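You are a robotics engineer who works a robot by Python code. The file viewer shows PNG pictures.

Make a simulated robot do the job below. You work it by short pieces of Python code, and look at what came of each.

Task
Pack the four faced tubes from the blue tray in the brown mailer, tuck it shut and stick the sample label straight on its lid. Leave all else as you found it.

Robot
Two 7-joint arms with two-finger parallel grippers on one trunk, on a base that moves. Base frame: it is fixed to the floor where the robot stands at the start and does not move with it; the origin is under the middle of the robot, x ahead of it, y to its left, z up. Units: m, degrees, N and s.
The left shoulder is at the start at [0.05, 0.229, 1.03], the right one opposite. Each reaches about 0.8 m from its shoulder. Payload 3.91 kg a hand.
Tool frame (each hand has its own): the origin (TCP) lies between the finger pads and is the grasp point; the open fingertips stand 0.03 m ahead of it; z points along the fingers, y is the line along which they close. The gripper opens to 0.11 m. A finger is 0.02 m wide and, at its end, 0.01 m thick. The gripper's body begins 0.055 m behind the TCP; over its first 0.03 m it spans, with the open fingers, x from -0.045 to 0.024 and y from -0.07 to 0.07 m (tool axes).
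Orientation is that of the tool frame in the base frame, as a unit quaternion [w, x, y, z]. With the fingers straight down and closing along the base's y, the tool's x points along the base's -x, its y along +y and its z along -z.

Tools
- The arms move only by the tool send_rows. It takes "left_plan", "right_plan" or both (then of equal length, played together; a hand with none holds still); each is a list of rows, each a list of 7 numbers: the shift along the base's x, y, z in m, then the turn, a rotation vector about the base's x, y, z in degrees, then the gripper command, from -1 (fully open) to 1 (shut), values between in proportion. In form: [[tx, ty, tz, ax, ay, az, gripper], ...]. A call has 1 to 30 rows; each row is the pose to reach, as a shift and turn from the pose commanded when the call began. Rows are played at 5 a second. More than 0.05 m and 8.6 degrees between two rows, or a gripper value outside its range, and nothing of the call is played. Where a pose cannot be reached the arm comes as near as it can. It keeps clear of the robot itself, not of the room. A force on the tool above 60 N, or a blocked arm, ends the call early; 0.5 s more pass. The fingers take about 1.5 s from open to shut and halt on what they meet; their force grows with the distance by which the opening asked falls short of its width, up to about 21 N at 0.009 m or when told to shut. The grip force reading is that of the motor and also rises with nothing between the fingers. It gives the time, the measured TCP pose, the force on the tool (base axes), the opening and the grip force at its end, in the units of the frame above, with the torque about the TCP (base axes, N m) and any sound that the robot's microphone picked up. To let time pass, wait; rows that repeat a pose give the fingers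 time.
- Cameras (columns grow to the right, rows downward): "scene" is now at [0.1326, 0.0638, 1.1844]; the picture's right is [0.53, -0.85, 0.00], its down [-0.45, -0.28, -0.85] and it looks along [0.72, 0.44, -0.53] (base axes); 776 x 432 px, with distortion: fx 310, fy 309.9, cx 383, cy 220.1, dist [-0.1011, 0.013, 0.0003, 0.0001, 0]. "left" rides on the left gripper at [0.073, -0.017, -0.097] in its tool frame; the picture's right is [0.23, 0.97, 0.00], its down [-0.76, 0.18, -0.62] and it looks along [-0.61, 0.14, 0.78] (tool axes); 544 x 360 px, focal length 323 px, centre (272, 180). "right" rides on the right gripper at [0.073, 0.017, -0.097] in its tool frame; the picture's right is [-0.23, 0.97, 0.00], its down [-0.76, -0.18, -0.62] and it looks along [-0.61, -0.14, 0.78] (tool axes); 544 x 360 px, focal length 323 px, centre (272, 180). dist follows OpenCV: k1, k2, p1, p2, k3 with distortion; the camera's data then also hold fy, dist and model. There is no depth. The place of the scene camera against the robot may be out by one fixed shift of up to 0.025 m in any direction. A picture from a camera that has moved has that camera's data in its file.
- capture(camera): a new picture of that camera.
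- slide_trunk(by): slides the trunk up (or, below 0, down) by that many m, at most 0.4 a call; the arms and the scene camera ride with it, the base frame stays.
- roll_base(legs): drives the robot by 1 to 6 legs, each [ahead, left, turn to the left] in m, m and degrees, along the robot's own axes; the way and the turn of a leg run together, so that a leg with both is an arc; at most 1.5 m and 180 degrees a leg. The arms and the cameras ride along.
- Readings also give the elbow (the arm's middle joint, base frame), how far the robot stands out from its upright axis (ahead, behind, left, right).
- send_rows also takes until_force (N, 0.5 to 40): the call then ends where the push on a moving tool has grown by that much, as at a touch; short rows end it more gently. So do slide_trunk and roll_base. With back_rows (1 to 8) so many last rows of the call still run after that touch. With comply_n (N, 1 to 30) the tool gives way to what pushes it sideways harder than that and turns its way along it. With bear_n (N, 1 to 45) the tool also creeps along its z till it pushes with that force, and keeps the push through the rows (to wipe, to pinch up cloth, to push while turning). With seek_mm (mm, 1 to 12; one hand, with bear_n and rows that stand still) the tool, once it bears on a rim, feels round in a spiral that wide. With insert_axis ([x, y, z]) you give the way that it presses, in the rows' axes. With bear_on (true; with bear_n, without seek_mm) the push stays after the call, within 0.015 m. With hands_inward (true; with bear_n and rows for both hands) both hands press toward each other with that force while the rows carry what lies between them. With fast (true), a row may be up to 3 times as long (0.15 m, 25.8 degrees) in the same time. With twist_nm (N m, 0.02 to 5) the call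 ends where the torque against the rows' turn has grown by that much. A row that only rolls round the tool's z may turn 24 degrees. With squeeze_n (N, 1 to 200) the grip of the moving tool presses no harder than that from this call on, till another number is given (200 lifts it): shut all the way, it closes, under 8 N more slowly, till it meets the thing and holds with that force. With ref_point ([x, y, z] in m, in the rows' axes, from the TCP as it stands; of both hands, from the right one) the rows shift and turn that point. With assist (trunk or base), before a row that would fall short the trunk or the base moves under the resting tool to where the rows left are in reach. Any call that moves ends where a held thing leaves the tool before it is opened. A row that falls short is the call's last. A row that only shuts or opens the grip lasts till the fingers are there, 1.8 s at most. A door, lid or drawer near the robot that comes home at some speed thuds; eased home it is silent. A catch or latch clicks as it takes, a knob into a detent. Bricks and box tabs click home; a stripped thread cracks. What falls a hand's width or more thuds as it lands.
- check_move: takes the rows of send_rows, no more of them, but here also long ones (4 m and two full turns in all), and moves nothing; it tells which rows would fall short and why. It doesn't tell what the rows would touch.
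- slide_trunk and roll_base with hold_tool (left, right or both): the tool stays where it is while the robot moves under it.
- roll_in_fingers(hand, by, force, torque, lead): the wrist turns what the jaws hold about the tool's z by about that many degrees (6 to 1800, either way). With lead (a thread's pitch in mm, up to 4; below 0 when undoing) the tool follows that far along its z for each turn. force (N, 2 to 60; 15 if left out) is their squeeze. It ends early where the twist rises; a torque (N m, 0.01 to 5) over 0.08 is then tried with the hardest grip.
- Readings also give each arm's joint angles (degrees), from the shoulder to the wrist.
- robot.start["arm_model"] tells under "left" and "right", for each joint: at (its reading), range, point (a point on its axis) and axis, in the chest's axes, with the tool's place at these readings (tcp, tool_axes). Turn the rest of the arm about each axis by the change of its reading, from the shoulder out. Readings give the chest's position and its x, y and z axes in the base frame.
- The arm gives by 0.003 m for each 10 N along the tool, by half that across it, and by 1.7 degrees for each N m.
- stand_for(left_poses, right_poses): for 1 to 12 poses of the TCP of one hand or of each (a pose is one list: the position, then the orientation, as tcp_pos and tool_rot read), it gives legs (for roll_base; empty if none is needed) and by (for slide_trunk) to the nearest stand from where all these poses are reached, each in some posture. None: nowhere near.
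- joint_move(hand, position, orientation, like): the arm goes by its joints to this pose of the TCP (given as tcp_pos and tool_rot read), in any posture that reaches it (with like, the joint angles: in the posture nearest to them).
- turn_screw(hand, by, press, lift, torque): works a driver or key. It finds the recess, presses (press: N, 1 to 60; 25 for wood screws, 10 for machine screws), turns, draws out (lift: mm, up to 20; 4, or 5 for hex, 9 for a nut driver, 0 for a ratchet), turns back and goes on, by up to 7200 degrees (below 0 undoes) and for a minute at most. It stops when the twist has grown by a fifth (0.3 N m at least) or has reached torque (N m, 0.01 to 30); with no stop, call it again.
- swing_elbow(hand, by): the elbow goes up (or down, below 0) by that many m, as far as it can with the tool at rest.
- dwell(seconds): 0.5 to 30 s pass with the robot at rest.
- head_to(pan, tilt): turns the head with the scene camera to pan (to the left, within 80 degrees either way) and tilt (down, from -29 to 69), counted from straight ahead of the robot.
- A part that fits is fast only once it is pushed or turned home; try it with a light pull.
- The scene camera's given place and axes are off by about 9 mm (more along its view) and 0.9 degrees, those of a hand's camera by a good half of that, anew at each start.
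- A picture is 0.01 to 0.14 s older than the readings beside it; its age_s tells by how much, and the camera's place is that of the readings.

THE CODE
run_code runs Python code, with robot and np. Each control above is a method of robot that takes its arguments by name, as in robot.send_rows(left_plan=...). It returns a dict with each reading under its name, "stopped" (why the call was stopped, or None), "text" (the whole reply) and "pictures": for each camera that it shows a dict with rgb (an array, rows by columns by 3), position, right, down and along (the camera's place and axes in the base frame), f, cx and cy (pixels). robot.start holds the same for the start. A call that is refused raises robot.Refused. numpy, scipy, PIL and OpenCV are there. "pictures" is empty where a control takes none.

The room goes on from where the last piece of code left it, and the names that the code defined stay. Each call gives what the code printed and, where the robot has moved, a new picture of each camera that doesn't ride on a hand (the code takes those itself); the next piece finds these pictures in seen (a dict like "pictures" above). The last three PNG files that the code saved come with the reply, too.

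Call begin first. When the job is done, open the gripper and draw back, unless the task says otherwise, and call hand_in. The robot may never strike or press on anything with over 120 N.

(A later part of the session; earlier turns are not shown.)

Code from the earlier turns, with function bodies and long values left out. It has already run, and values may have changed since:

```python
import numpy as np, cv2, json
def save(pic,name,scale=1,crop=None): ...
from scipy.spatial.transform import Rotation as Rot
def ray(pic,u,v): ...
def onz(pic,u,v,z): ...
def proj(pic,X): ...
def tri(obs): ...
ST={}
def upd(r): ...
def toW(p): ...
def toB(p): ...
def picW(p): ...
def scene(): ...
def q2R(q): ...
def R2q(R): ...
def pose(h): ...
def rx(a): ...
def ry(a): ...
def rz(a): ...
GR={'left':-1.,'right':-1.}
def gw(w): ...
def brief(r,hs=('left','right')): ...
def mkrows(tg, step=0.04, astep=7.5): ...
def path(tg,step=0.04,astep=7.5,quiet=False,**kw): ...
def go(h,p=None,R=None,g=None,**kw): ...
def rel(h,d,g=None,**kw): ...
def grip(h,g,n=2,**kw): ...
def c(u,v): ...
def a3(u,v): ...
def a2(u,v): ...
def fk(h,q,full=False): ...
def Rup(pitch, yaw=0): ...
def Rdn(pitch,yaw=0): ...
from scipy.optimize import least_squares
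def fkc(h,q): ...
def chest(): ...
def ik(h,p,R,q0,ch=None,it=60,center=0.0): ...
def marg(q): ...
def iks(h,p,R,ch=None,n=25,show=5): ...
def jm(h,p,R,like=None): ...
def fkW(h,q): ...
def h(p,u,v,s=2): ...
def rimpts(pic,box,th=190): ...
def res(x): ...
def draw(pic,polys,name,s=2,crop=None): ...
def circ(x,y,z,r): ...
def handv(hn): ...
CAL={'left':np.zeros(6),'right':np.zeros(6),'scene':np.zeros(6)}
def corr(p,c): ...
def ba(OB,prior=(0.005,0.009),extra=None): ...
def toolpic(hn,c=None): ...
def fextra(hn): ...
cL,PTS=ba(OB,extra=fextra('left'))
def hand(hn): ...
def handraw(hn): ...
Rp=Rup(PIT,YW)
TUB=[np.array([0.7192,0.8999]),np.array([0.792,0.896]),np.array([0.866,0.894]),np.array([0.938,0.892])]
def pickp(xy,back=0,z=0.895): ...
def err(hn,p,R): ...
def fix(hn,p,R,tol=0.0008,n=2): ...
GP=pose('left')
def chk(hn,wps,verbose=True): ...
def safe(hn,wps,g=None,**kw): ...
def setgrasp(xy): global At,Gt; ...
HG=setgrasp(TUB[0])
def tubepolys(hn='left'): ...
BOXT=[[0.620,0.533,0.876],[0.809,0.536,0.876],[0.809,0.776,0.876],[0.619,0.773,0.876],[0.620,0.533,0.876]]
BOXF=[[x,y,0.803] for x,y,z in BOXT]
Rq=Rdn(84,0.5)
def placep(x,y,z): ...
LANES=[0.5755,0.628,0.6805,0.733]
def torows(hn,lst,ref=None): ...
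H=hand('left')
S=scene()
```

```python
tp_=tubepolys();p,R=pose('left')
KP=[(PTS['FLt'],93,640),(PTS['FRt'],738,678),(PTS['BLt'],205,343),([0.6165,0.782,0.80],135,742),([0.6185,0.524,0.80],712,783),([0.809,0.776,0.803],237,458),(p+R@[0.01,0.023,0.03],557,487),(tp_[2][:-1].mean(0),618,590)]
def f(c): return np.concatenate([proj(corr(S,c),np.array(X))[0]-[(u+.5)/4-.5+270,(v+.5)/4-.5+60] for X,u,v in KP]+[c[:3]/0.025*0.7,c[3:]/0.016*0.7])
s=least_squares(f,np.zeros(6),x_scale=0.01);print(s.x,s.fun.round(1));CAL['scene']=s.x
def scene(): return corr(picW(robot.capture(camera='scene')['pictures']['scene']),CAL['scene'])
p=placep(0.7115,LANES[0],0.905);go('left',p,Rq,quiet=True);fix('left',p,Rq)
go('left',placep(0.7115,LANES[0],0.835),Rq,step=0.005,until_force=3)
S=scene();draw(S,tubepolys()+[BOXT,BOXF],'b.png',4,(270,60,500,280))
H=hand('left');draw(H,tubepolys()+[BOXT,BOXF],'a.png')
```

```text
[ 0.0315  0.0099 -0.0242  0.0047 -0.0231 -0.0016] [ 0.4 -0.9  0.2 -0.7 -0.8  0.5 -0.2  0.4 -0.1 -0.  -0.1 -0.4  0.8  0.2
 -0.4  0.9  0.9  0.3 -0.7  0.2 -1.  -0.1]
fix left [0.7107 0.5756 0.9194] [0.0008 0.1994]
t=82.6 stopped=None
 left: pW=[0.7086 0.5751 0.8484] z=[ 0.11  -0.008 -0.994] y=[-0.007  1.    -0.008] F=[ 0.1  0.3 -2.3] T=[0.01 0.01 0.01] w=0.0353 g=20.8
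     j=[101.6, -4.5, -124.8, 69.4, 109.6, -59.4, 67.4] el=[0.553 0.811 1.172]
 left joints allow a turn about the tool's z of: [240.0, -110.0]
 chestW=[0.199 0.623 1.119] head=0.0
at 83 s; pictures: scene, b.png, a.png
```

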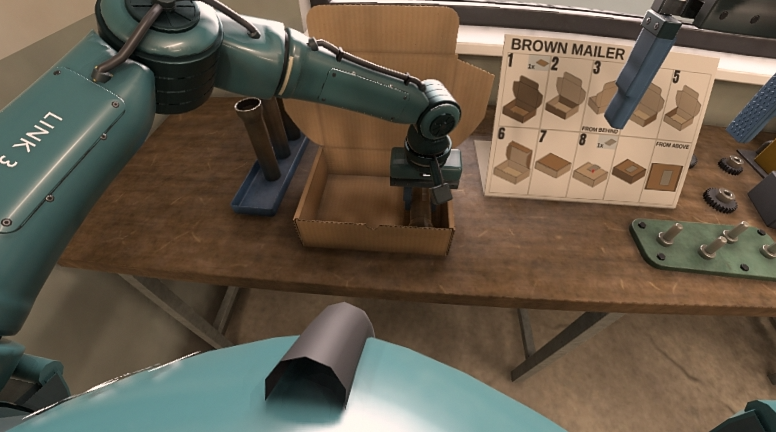

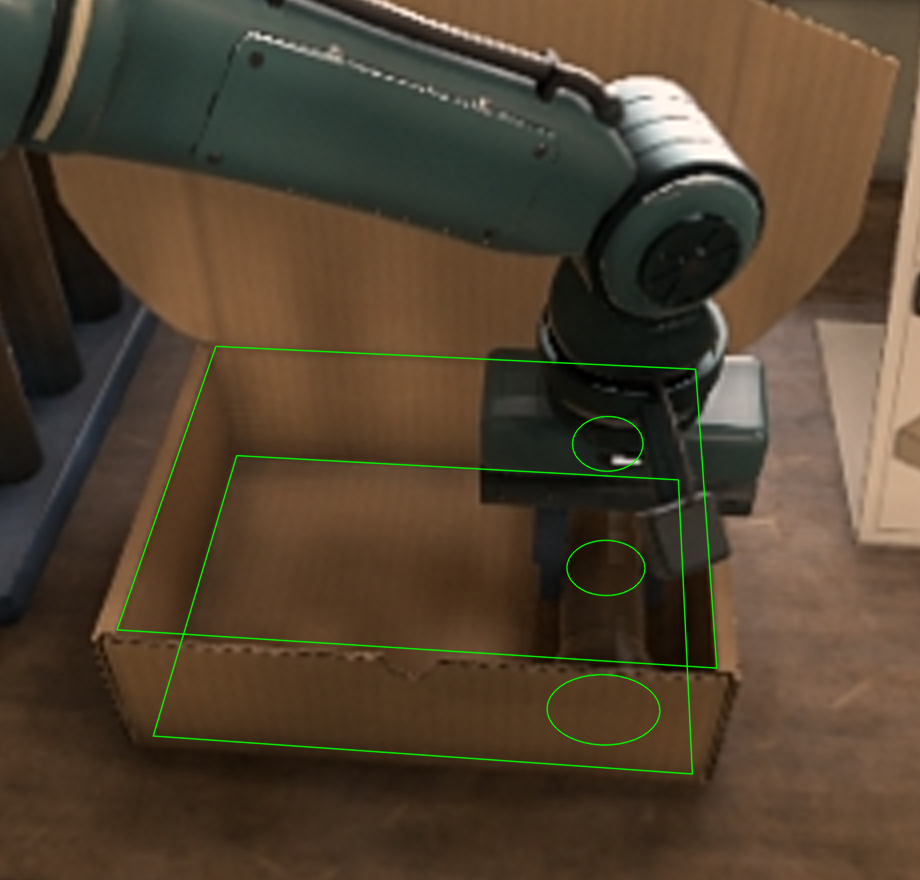

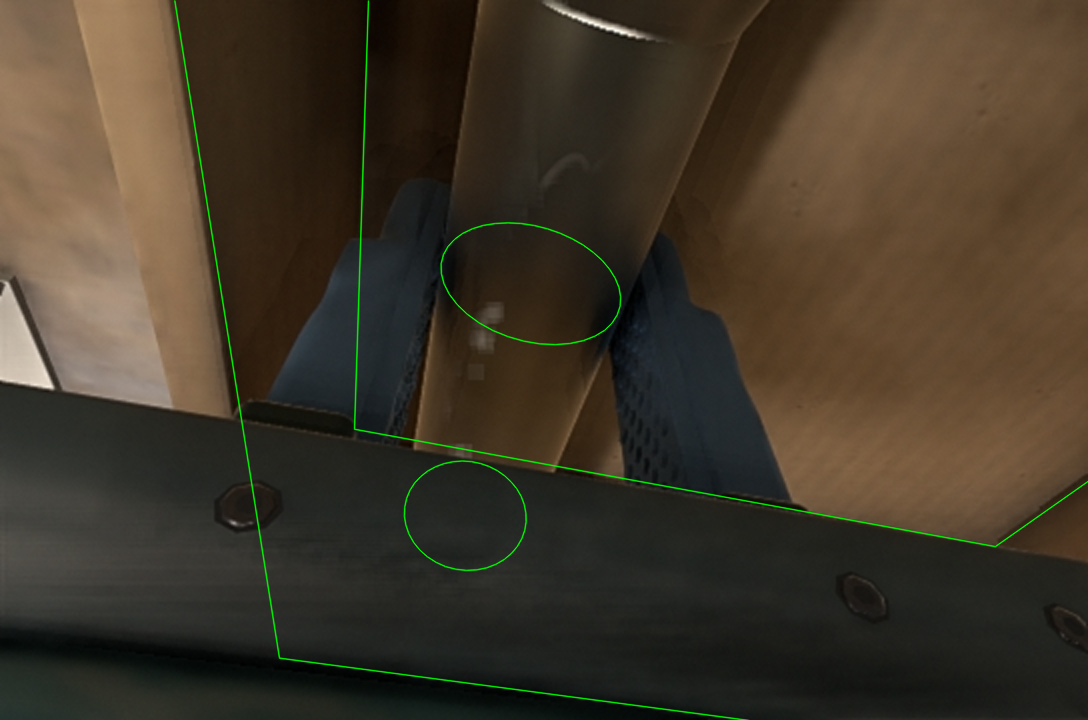

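```python
def meanF(hn,t=0.6):
    r=upd(robot.dwell(seconds=t));F=toW(r[hn+'_mean force']);print('meanF',F.round(2),'T',toW(r[hn+'_wrist_torque']).round(2),pose(hn)[0]);return F
p=placep(0.7155,LANES[0],0.831);go('left',p,Rq,step=0.003,quiet=True);fix('left',p,Rq,tol=0.001,n=1);meanF('left')
go('left',placep(0.7155,LANES[0],0.820),Rq,step=0.0015,until_force=3);meanF('left')
print('G',pose('left')[0]+pose('left')[1]@Gt)
```

```text
fix left [0.7137 0.5756 0.8454] [0.0002 0.1664]
meanF [-0.05 -0.09 -2.75] T [0.01 0.02 0.01] [0.7138 0.5755 0.8453]
t=86.7 stopped=stopped in row 8 (left hand): the force on the tool changed by as much as was asked; the commanded pose now lies on the row's line, as far along as the tool got
 left: pW=[0.7156 0.5768 0.8379] z=[ 0.1    0.004 -0.995] y=[-0.008  1.     0.003] F=[-1.6 -0.2 -2.5] T=[ 0.02 -0.07  0.  ] w=0.0353 g=21.3
     j=[99.2, -5.3, -124.8, 66.1, 109.4, -60.1, 65.7] el=[0.551 0.806 1.157]
 left joints allow a turn about the tool's z of: [240.0, -110.0]
 stopped in row 8 (left hand): the force on the tool changed by as much as was asked; the commanded pose now lies on the row's line, as far along as the tool got
 chestW=[0.199 0.623 1.119] head=0.0
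  !! left off target by 0.0041 m 0.3 deg
meanF [-0.52 -0.23 -2.11] T [-0.   -0.03  0.01] [0.7157 0.5768 0.838 ]
G [0.7172 0.5768 0.8236]
at 87 s; pictures: scene
```

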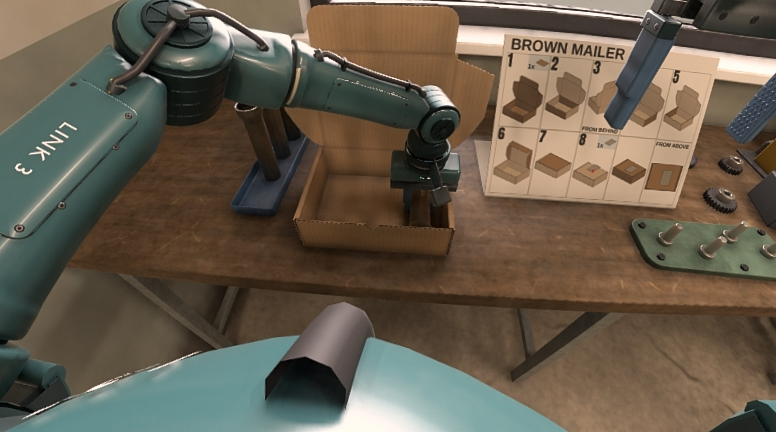

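```python
def step(hn,d,g=None,n=1,**kw):
    g=GR[hn] if g is None else g
    rows=[[*map(float,toB(np.array(d)*(i+1)/n)),0,0,0,float(g)] for i in range(n)]
    r=upd(robot.send_rows(**{hn+'_plan':rows},**kw));GR[hn]=g
    if r['stopped']: print('STOP',r['stopped'])
    return r
step('left',[0,0,-0.001]);meanF('left')
grip('left',gw(0.042),n=3)
save(hand('left'),'a.png',1.5)
step('left',[0,0,0.045],n=6)
step('left',[-0.01,0,0.04],n=2)
go('left',[0.64,0.64,1.0],Rdn(90),g=gw(0.07))
H=hand('left');draw(H,[BOXT,BOXF],'b.png')
```

```text
meanF [-0.65  0.17 -0.18] T [-0.04 -0.14 -0.02] [0.7153 0.5768 0.8377]
t=89.4 stopped=None
 left: pW=[0.7152 0.5762 0.8351] z=[ 0.102  0.004 -0.995] y=[-0.008  1.     0.003] F=[-0.5 -0.3  0.1] T=[ 0.01  0.02 -0.01] w=0.0418 g=0.1
     j=[99.1, -5.3, -124.9, 66.2, 109.2, -59.9, 65.8] el=[0.555 0.806 1.154]
 left_mean force: [-0.34, 0.12, 0.08]
 right_mean force: [0.2, 0.14, 0.03]
 left joints allow a turn about the tool's z of: [240.0, -110.0]
 chestW=[0.199 0.623 1.119] head=0.0
t=93.1 stopped=None
 left: pW=[0.6381 0.6387 1.0006] z=[ 0.002 -0.    -1.   ] y=[-0.001  1.    -0.   ] F=[0.7 0.2 0. ] T=[ 0.02 -0.01  0.04] w=0.0697 g=0.1
     j=[120.2, 13.1, -114.8, 92.9, 119.7, -73.6, 69.0] el=[0.518 0.903 1.264]
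 left joints allow a turn about the tool's z of: [240.0, -130.0]
 chestW=[0.199 0.622 1.119] head=0.0
at 93 s; pictures: scene, a.png, b.png
```

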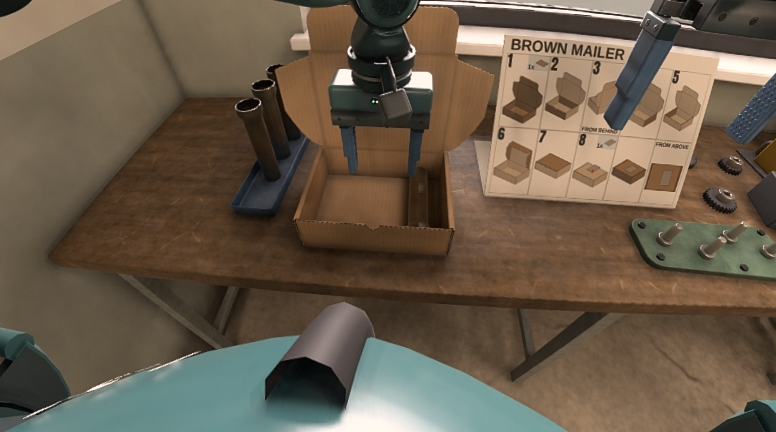

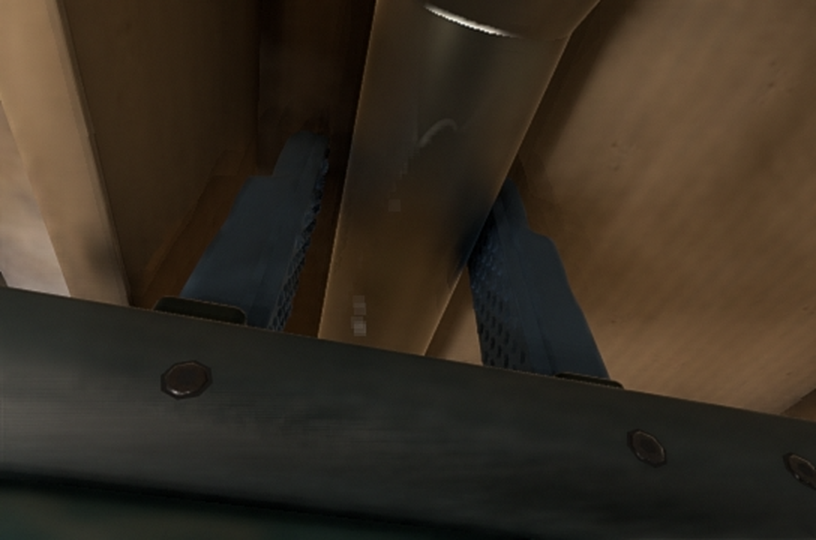

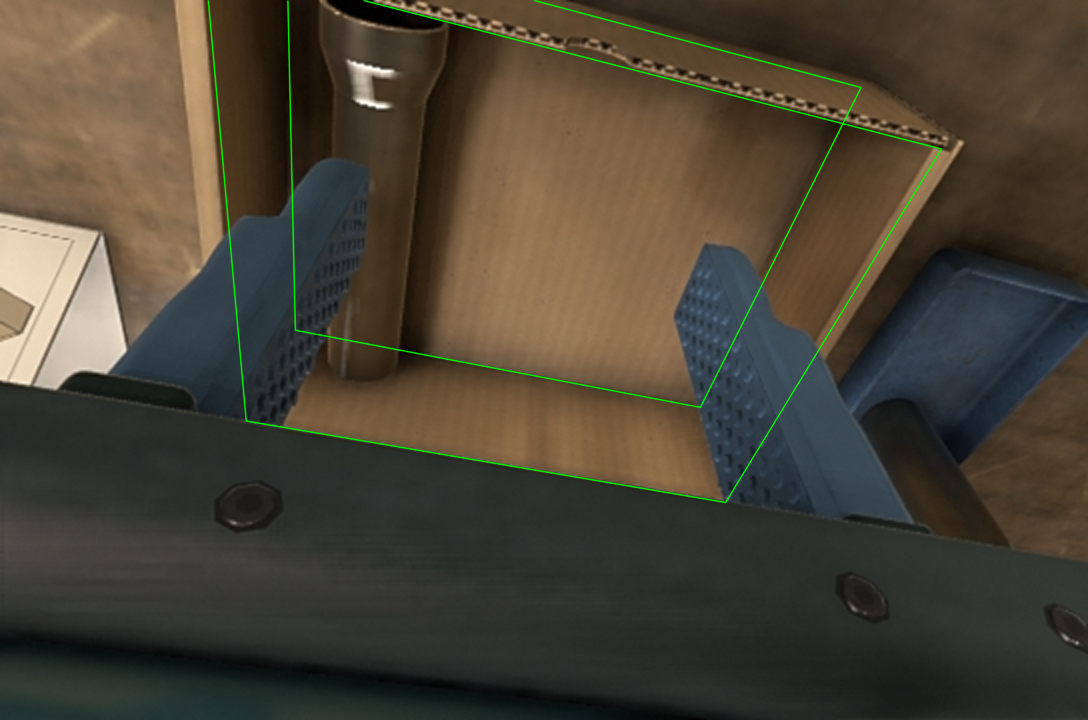

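```python
def to_pick(i):
    safe('left',[([0.66,0.68,1.0],Rup(88,90)),([0.67,0.69,1.0],Rup(75,0))],g=gw(0.07),quiet=True)
    safe('left',[([0.66,0.80,1.01],Rup(40,-10)),([0.67,0.90,0.98],Rup(15,-15)),([0.68,0.925,0.93],Rp)],quiet=True)
    pp=pickp(TUB[i],0.06)
    safe('left',[([pp[0]-0.01,pp[1],0.915],Rp),(pp,Rp)])
    H=hand('left')
    draw(H,[circ(*TUB[i],z,0.0178) for z in(0.803,0.85,0.895)]+[circ(*t,0.803,0.0178) for t in TUB[i+1:]],'a.png');return H
H=to_pick(1)
```

```text
t=102.1 stopped=None
 left: pW=[0.7243 0.9215 0.9064] z=[ 0.929 -0.34  -0.145] y=[-0.344 -0.939 -0.002] F=[-0.3  0.2  0. ] T=[-0.   -0.01  0.  ] w=0.0697 g=0.1
     j=[81.0, 73.8, -117.0, 111.5, -59.5, -31.9, -39.8] el=[0.351 1.143 1.098]
 left joints allow a turn about the tool's z of: [140.0, -220.0]
 chestW=[0.199 0.623 1.122] head=0.0
at 102 s; pictures: scene, a.png
```

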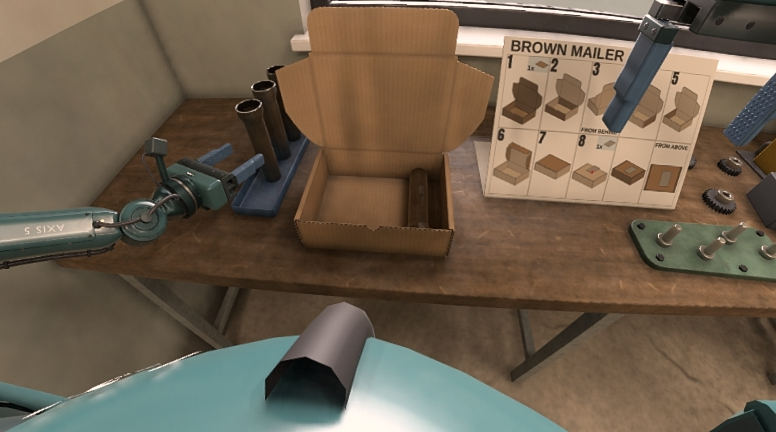

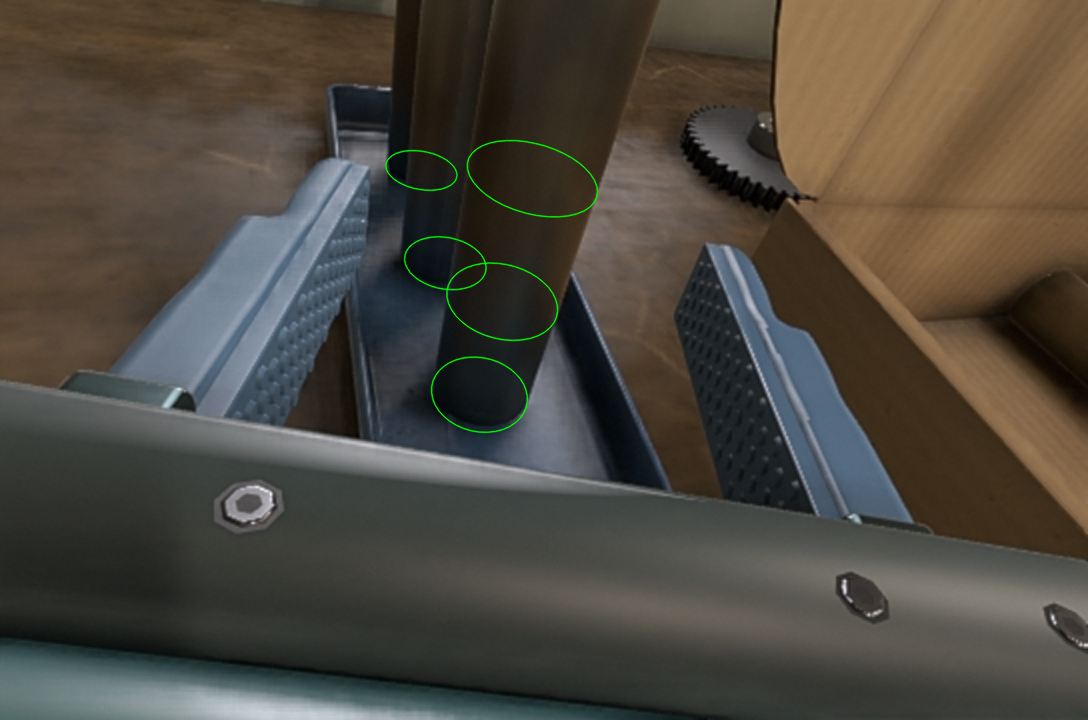

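```python
def pick(i):
    global GP,HG
    p=pickp(TUB[i]);go('left',p,Rp,step=0.015,quiet=True);fix('left',p,Rp,n=1)
    step('left',[0,0,0],g=gw(0.042),n=2);step('left',[0,0,0],g=1,n=4);print('w',ST['left_width'],ST['left_grip_force'])
    GP=pose('left');HG=setgrasp(TUB[i])
    step('left',[0,0,0.04],n=4);F=meanF('left')
    assert F[2]<-2 and 0.033<ST['left_width']<0.038
    save(hand('left'),'a.png',1.2)
def carry(y):
    p=pose('left')[0]
    safe('left',[([p[0]-0.03,0.92,0.95],Rp),([0.69,0.92,0.97],Rup(15,-15)),([0.68,0.88,0.98],Rup(15,-15))],step=0.03,quiet=True)
    safe('left',[([0.66,0.80,1.01],Rup(40,-10)),([0.67,0.69,1.0],Rup(75,0))],step=0.03,astep=6,quiet=True)
    safe('left',[([0.67,0.67,1.0],Rup(88,90))],step=0.03,astep=7,quiet=True)
    safe('left',[([0.68,y,0.98],Rq),(placep(0.7115,y,0.905),Rq)],step=0.03,astep=7)
    fix('left',placep(0.7115,y,0.905),Rq,n=1)
    H=hand('left');draw(H,tubepolys()+[BOXT,BOXF],'b.png')
    S=scene();draw(S,tubepolys()+[BOXT,BOXF],'c.png',4,(270,60,500,280))
TUB[1]=np.array([0.794,0.8945])
pick(1);carry(LANES[1]+0.001)
```

```text
!! left off target by 0.0030 m 0.4 deg
fix left [0.7798 0.9013 0.8971] [0.0017 0.3446]
w 0.035 21.1
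G tool [0.0001 0.     0.0157] axis [-0.99   -0.0046  0.1411] h 0.09218387672710748
meanF [ 0.23  0.1  -2.84] T [0.02 0.05 0.  ] [0.7794 0.9009 0.9374]
t=119.6 stopped=None
 left: pW=[0.7088 0.6273 0.9194] z=[ 0.109 -0.003 -0.994] y=[-0.009  1.    -0.004] F=[ 0.3  0.4 -2.7] T=[0.02 0.   0.01] w=0.035 g=20.8
     j=[114.7, 3.4, -128.0, 80.0, 118.4, -59.3, 62.9] el=[0.536 0.854 1.237]
 left joints allow a turn about the tool's z of: [240.0, -120.0]
 chestW=[0.199 0.623 1.118] head=0.0
fix left [0.7115 0.628  0.9205] [0.0018 0.2449]
at 120 s; pictures: scene, a.png, b.png, c.png
```

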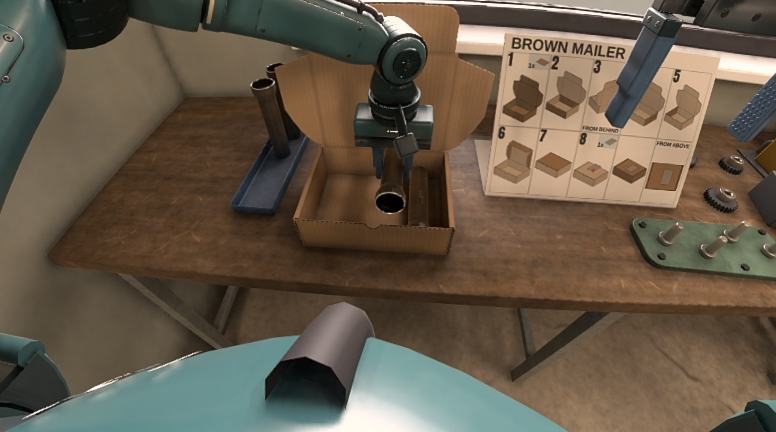

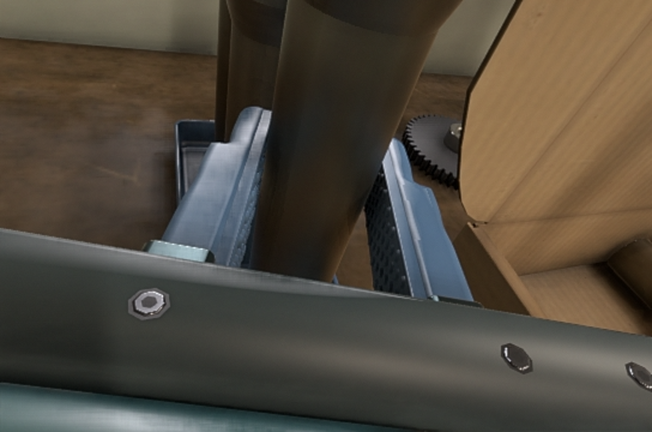

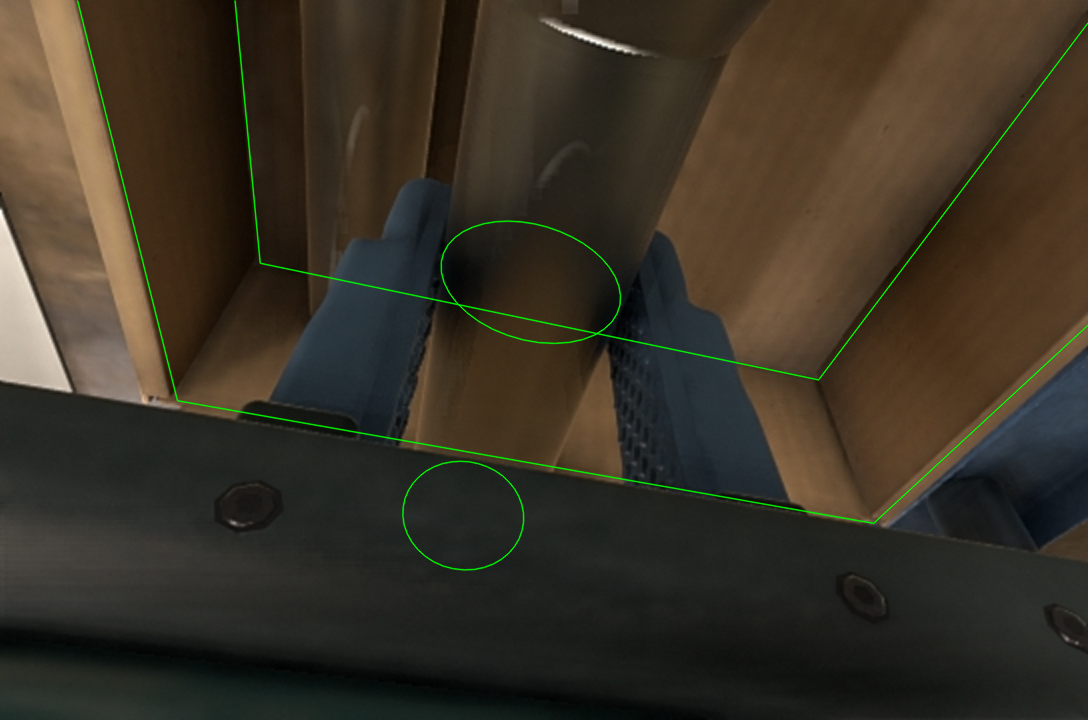

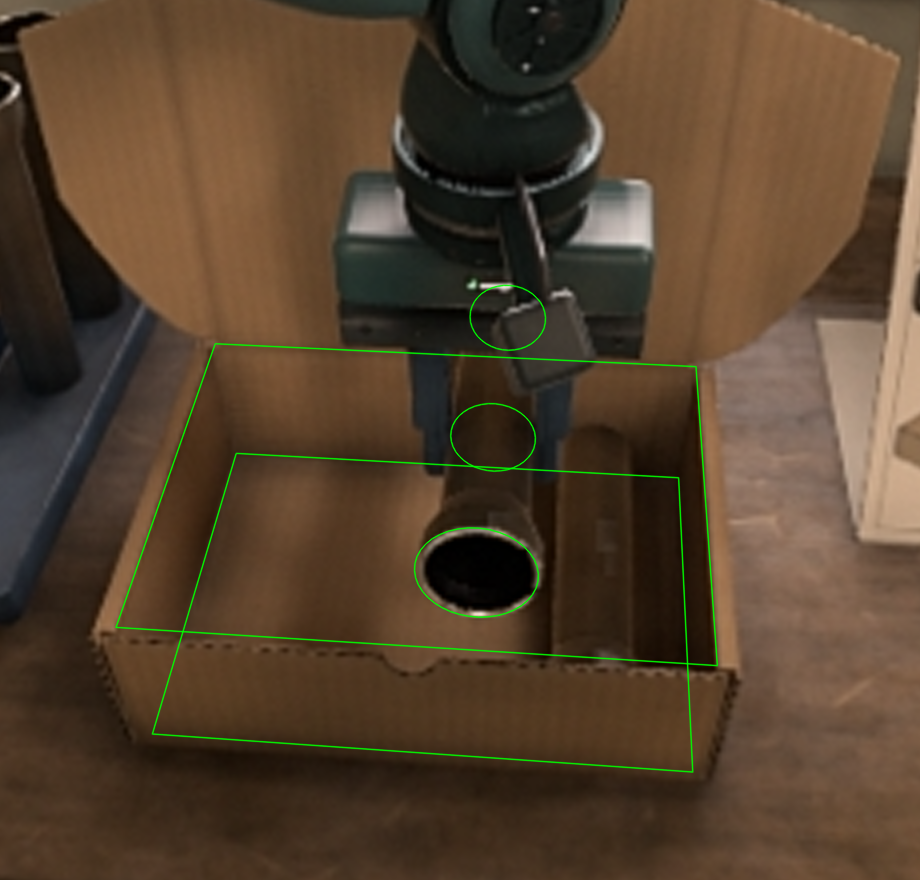

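```python
def place(y):
    xe=0.8065-HG
    r=go('left',placep(xe-0.004,y,0.836),Rq,step=0.005,until_force=3,quiet=True)
    assert not r['stopped']
    p=placep(xe,y,0.830);go('left',p,Rq,step=0.003,quiet=True);fix('left',p,Rq,tol=0.001,n=1);meanF('left')
    go('left',placep(xe,y,0.820),Rq,step=0.0015,until_force=3,quiet=True);F=meanF('left')
    G=pose('left')[0]+pose('left')[1]@Gt;print('G',G);assert G[2]<0.827
    if F[2]<-1.5: step('left',[0,0,-0.0007]);meanF('left')
    step('left',[0,0,0],g=gw(0.041),n=3)
    step('left',[0,0,0.045],n=6);step('left',[-0.01,0,0.04],n=2)
    go('left',[0.63,0.65,1.0],Rdn(90),g=gw(0.07),quiet=True)
    H=hand('left');draw(H,[BOXT,BOXF],'b.png')
place(LANES[1]+0.001)
H=to_pick(2)
```

```text
fix left [0.7123 0.6296 0.8454] [0.0008 0.2671]
meanF [-0.01  0.12 -2.91] T [-0.    0.02  0.  ] [0.7124 0.6296 0.8457]
t=127.2 stopped=stopped in row 7 (left hand): the force on the tool changed by as much as was asked; the commanded pose now lies on the row's line, as far along as the tool got
 left: pW=[0.7135 0.6287 0.8372] z=[ 0.107 -0.001 -0.994] y=[-0.009  1.    -0.002] F=[-0.3  0.1 -2.3] T=[-0.01  0.01 -0.02] w=0.035 g=21.5
     j=[101.1, 4.0, -125.2, 76.0, 105.1, -57.7, 66.8] el=[0.556 0.858 1.167]
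 left joints allow a turn about the tool's z of: [240.0, -110.0]
 stopped in row 7 (left hand): the force on the tool changed by as much as was asked; the commanded pose now lies on the row's line, as far along as the tool got
 chestW=[0.199 0.623 1.12 ] head=0.0
meanF [-0.07  0.39 -2.33] T [-0.03 -0.02  0.  ] [0.7137 0.6288 0.8372]
G [0.7153 0.6287 0.8216]
meanF [ 0.44 -0.03 -0.24] T [0.01 0.04 0.03] [0.7133 0.6288 0.8372]
t=142.9 stopped=None
 left: pW=[0.7983 0.9188 0.9072] z=[ 0.929 -0.344 -0.136] y=[-0.347 -0.938 -0.001] F=[ 0.6 -0.3  0.3] T=[-0.03  0.02  0.03] w=0.07 g=0.1
     j=[81.6, 63.2, -113.8, 96.2, -61.6, -27.2, -31.3] el=[0.402 1.123 1.087]
 left joints allow a turn about the tool's z of: [150.0, -360.0]
 chestW=[0.198 0.622 1.118] head=0.0
at 143 s; pictures: scene, b.png, a.png
```

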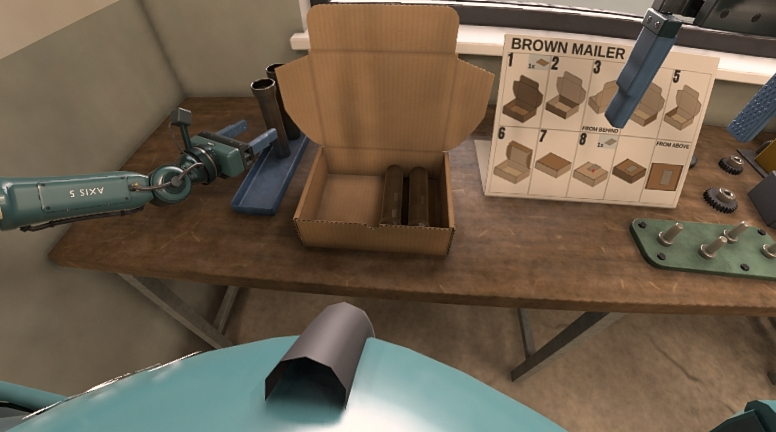

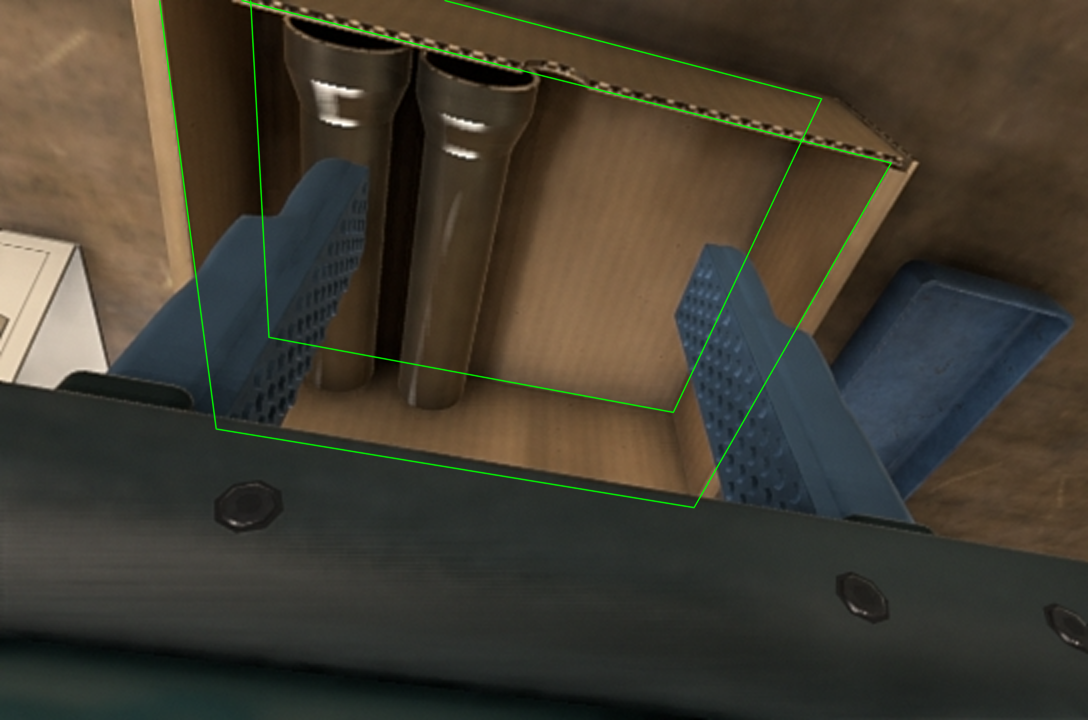

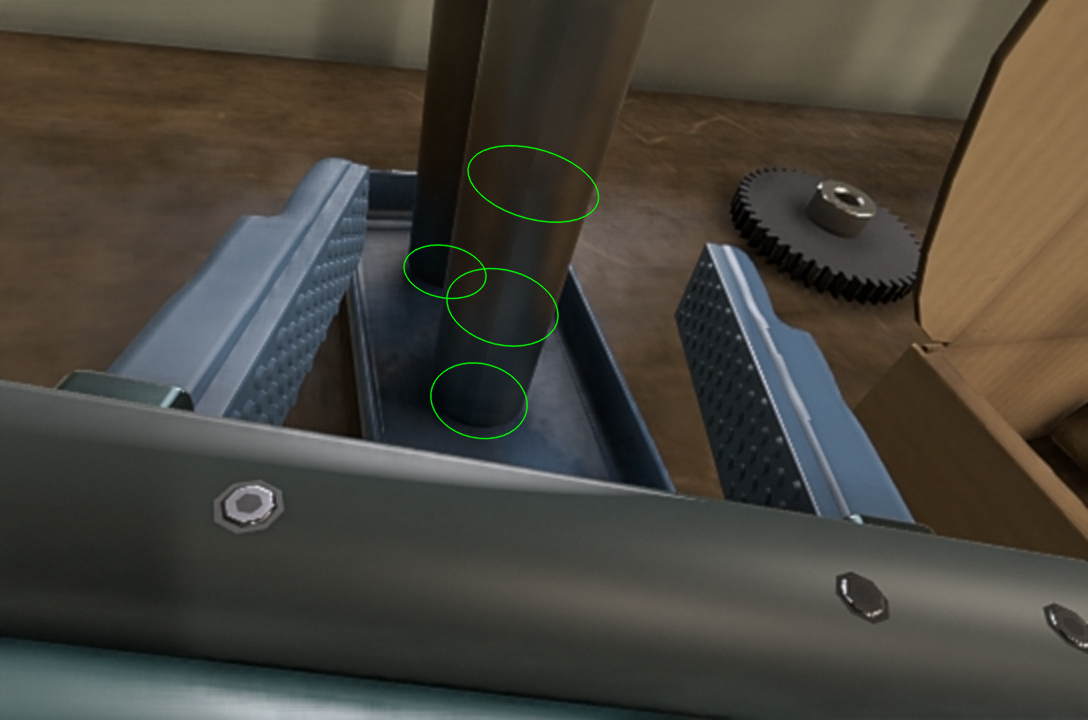

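```python
d3=onz(*h(H,485,428),0.803)-onz(*h(H,485,438),0.803);d4=onz(*h(H,450,289),0.803)-onz(*h(H,445,298),0.803);print(d3,d4)
TUB[2]=TUB[2]+d3[:2]*0.8;TUB[3]=TUB[3]+d4[:2]*0.8;print(TUB)
def carry(y):
    p=pose('left')[0]
    safe('left',[([p[0]-0.03,0.925,0.95],Rp),([0.70,0.93,0.96],Rp),([0.68,0.88,0.98],Rup(15,-15))],step=0.03,quiet=True)
    safe('left',[([0.66,0.80,1.01],Rup(40,-10)),([0.67,0.69,1.0],Rup(75,0))],step=0.03,astep=6,quiet=True)
    safe('left',[([0.67,0.67,1.0],Rup(88,90))],step=0.03,astep=7,quiet=True)
    safe('left',[([0.68,y,0.98],Rq),(placep(0.7105,y,0.905),Rq)],step=0.03,astep=7)
    fix('left',placep(0.7105,y,0.905),Rq,n=1)
    H=hand('left');draw(H,tubepolys()+[BOXT,BOXF],'b.png')
    S=scene();draw(S,tubepolys()+[BOXT,BOXF],'c.png',4,(270,60,500,280))
pick(2);carry(LANES[2]+0.001)
```

```text
[ 0.0042 -0.001   0.    ] [ 0.0055 -0.0033  0.    ]
[array([0.7192, 0.8999]), array([0.794 , 0.8945]), array([0.8694, 0.8932]), array([0.9424, 0.8894])]
fix left [0.8548 0.8982 0.8971] [0.0006 0.2221]
w 0.0352 20.8
G tool [0.0001 0.     0.0157] axis [-0.991   0.0024  0.1341] h 0.09218878777153205
meanF [-0.26 -0.08 -3.11] T [ 0.01  0.07 -0.02] [0.8548 0.8979 0.9368]
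t=160.7 stopped=None
 left: pW=[0.7078 0.681  0.9211] z=[ 0.103  0.01  -0.995] y=[-0.004  1.     0.009] F=[-0.3 -0.4 -3.1] T=[-0.03  0.03  0.03] w=0.0352 g=21.0
     j=[111.7, 14.3, -123.4, 86.3, 109.1, -63.4, 63.1] el=[0.535 0.913 1.229]
 left joints allow a turn about the tool's z of: [230.0, -120.0]
 chestW=[0.199 0.623 1.122] head=0.0
fix left [0.7107 0.6827 0.9206] [0.0021 0.3544]
at 161 s; pictures: scene, a.png, b.png, c.png
```

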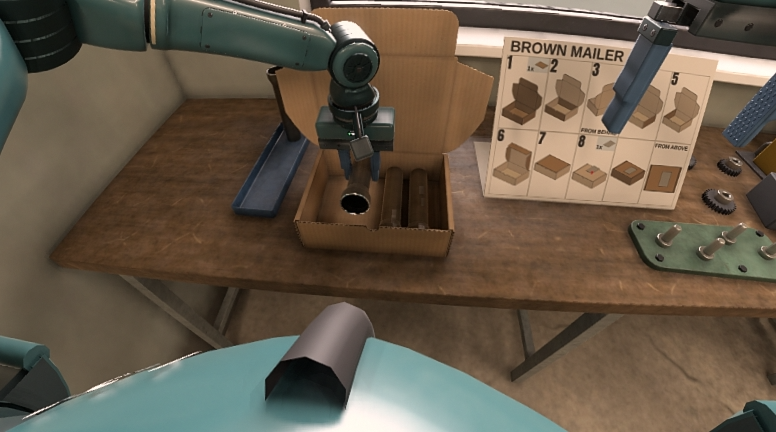

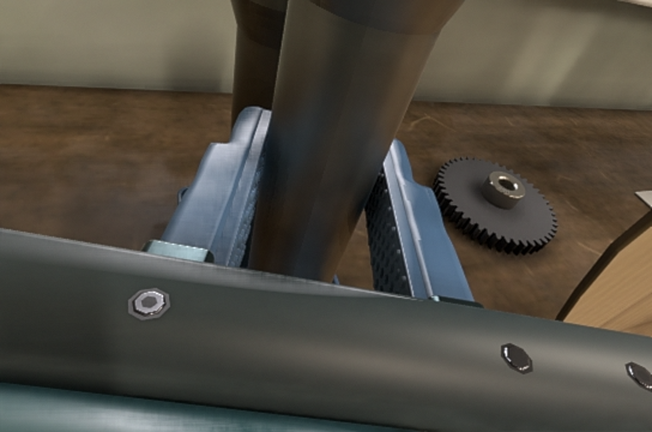

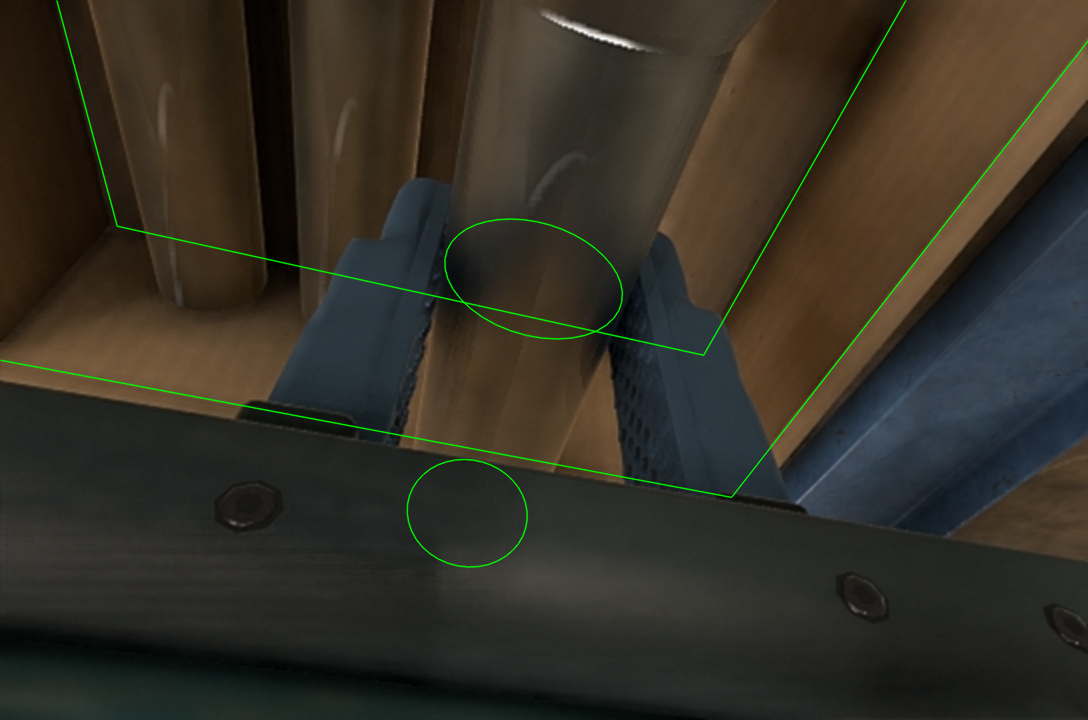

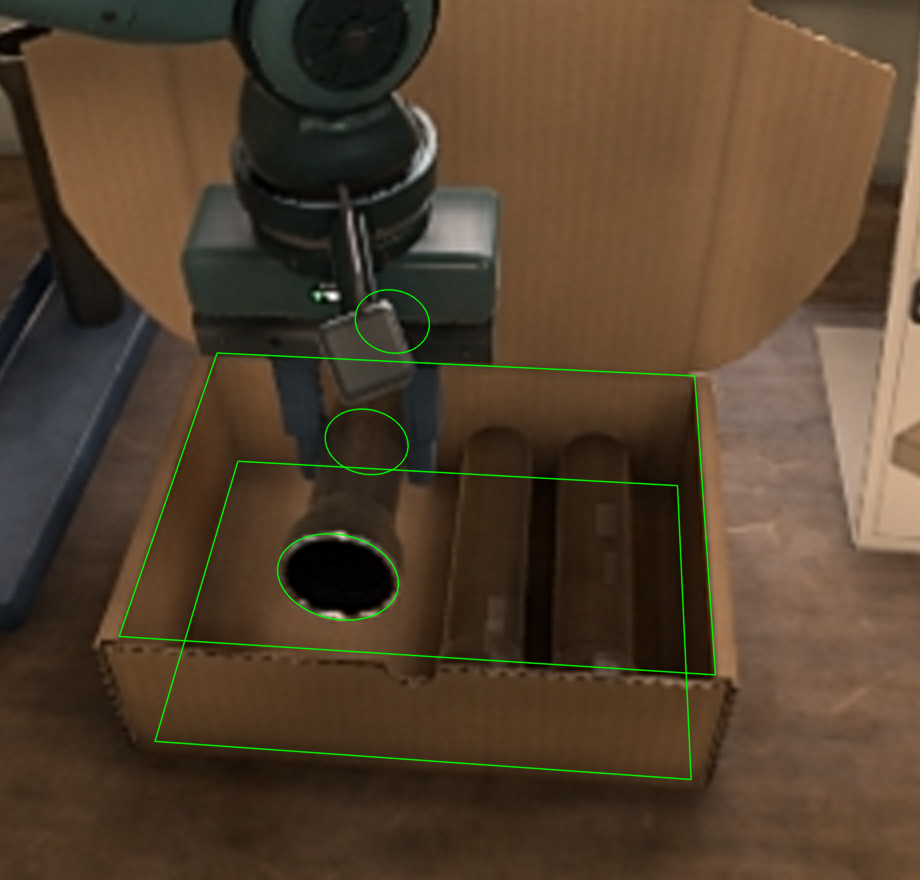

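```python
place(LANES[2])
H=to_pick(3)
```

```text
fix left [0.7126 0.68   0.8448] [0.0009 0.2253]
meanF [ 0.25  0.14 -3.26] T [ 0.02  0.03 -0.03] [0.7124 0.6799 0.8449]
meanF [ 0.38 -0.02 -2.39] T [ 0.03  0.01 -0.02] [0.7126 0.6805 0.8368]
G [0.7142 0.6805 0.8212]
meanF [-0.18  0.21 -0.5 ] T [0.03 0.04 0.03] [0.7126 0.6805 0.8367]
t=184.1 stopped=None
 left: pW=[0.8719 0.9138 0.9052] z=[ 0.931 -0.339 -0.137] y=[-0.342 -0.94  -0.001] F=[ 1.3  0.6 -0.3] T=[ 0.02 -0.02  0.02] w=0.0704 g=0.0
     j=[78.3, 51.4, -108.1, 77.2, -70.9, -21.5, -18.2] el=[0.452 1.082 1.074]
 left joints allow a turn about the tool's z of: [170.0, -360.0]
 chestW=[0.199 0.623 1.121] head=0.0
at 184 s; pictures: scene, b.png, a.png
```

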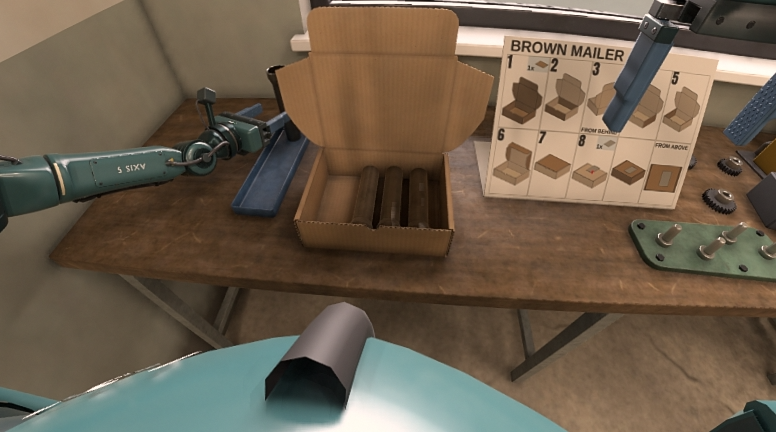

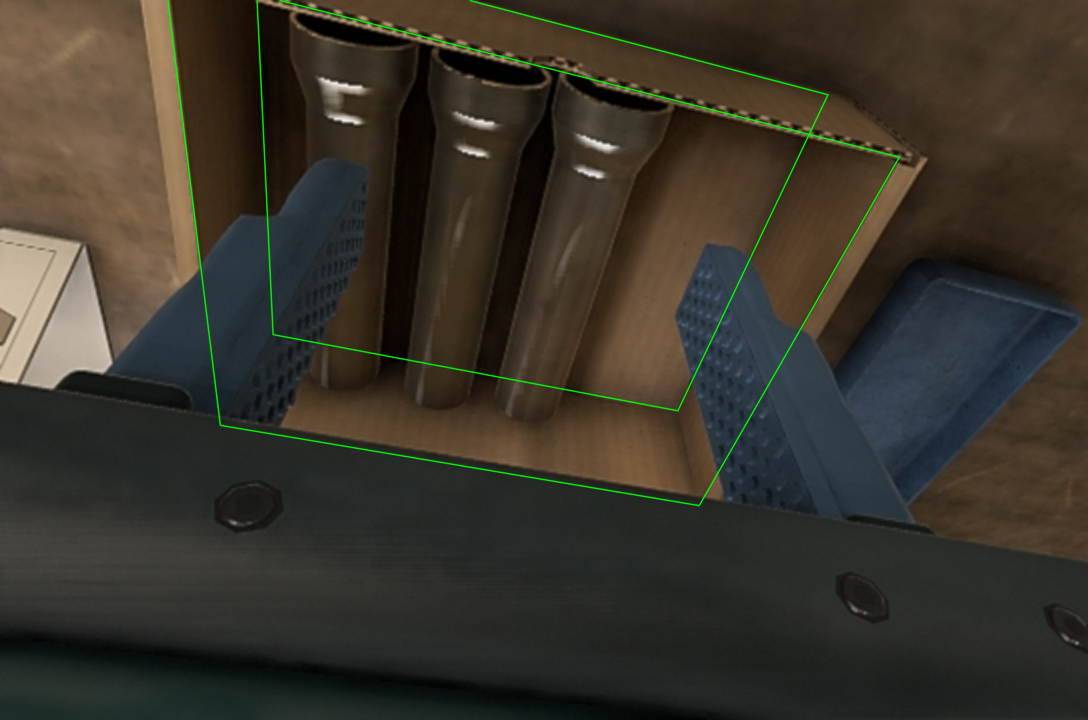

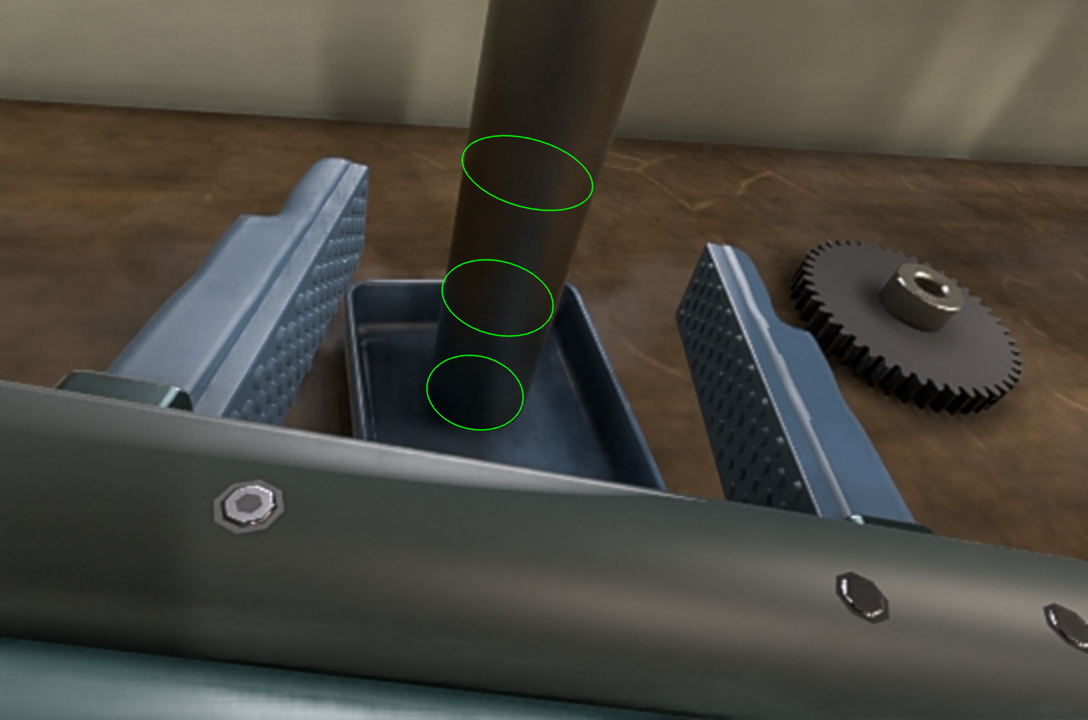

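```python
TUB[3]=TUB[3]+[0.002,-0.0015]
pick(3);carry(LANES[3])
```

```text
fix left [0.9308 0.893  0.897 ] [0.0004 0.1572]
w 0.036 20.6
G tool [-0.      0.      0.0148] axis [-0.9906 -0.      0.1368] h 0.0920473406393022
meanF [-0.11 -0.23 -2.49] T [ 0.03  0.01 -0.03] [0.932  0.8936 0.9351]
t=201.9 stopped=None
 left: pW=[0.7092 0.7323 0.9191] z=[ 0.099  0.002 -0.995] y=[-0.008  1.     0.001] F=[ 0.2  0.2 -2.5] T=[0.03 0.01 0.  ] w=0.036 g=21.3
     j=[113.2, 21.9, -126.1, 90.8, 107.9, -61.8, 59.6] el=[0.526 0.954 1.229]
 left joints allow a turn about the tool's z of: [230.0, -120.0]
 chestW=[0.198 0.623 1.124] head=0.0
fix left [0.7086 0.7334 0.921 ] [0.0014 0.2429]
at 202 s; pictures: scene, a.png, b.png, c.png
```

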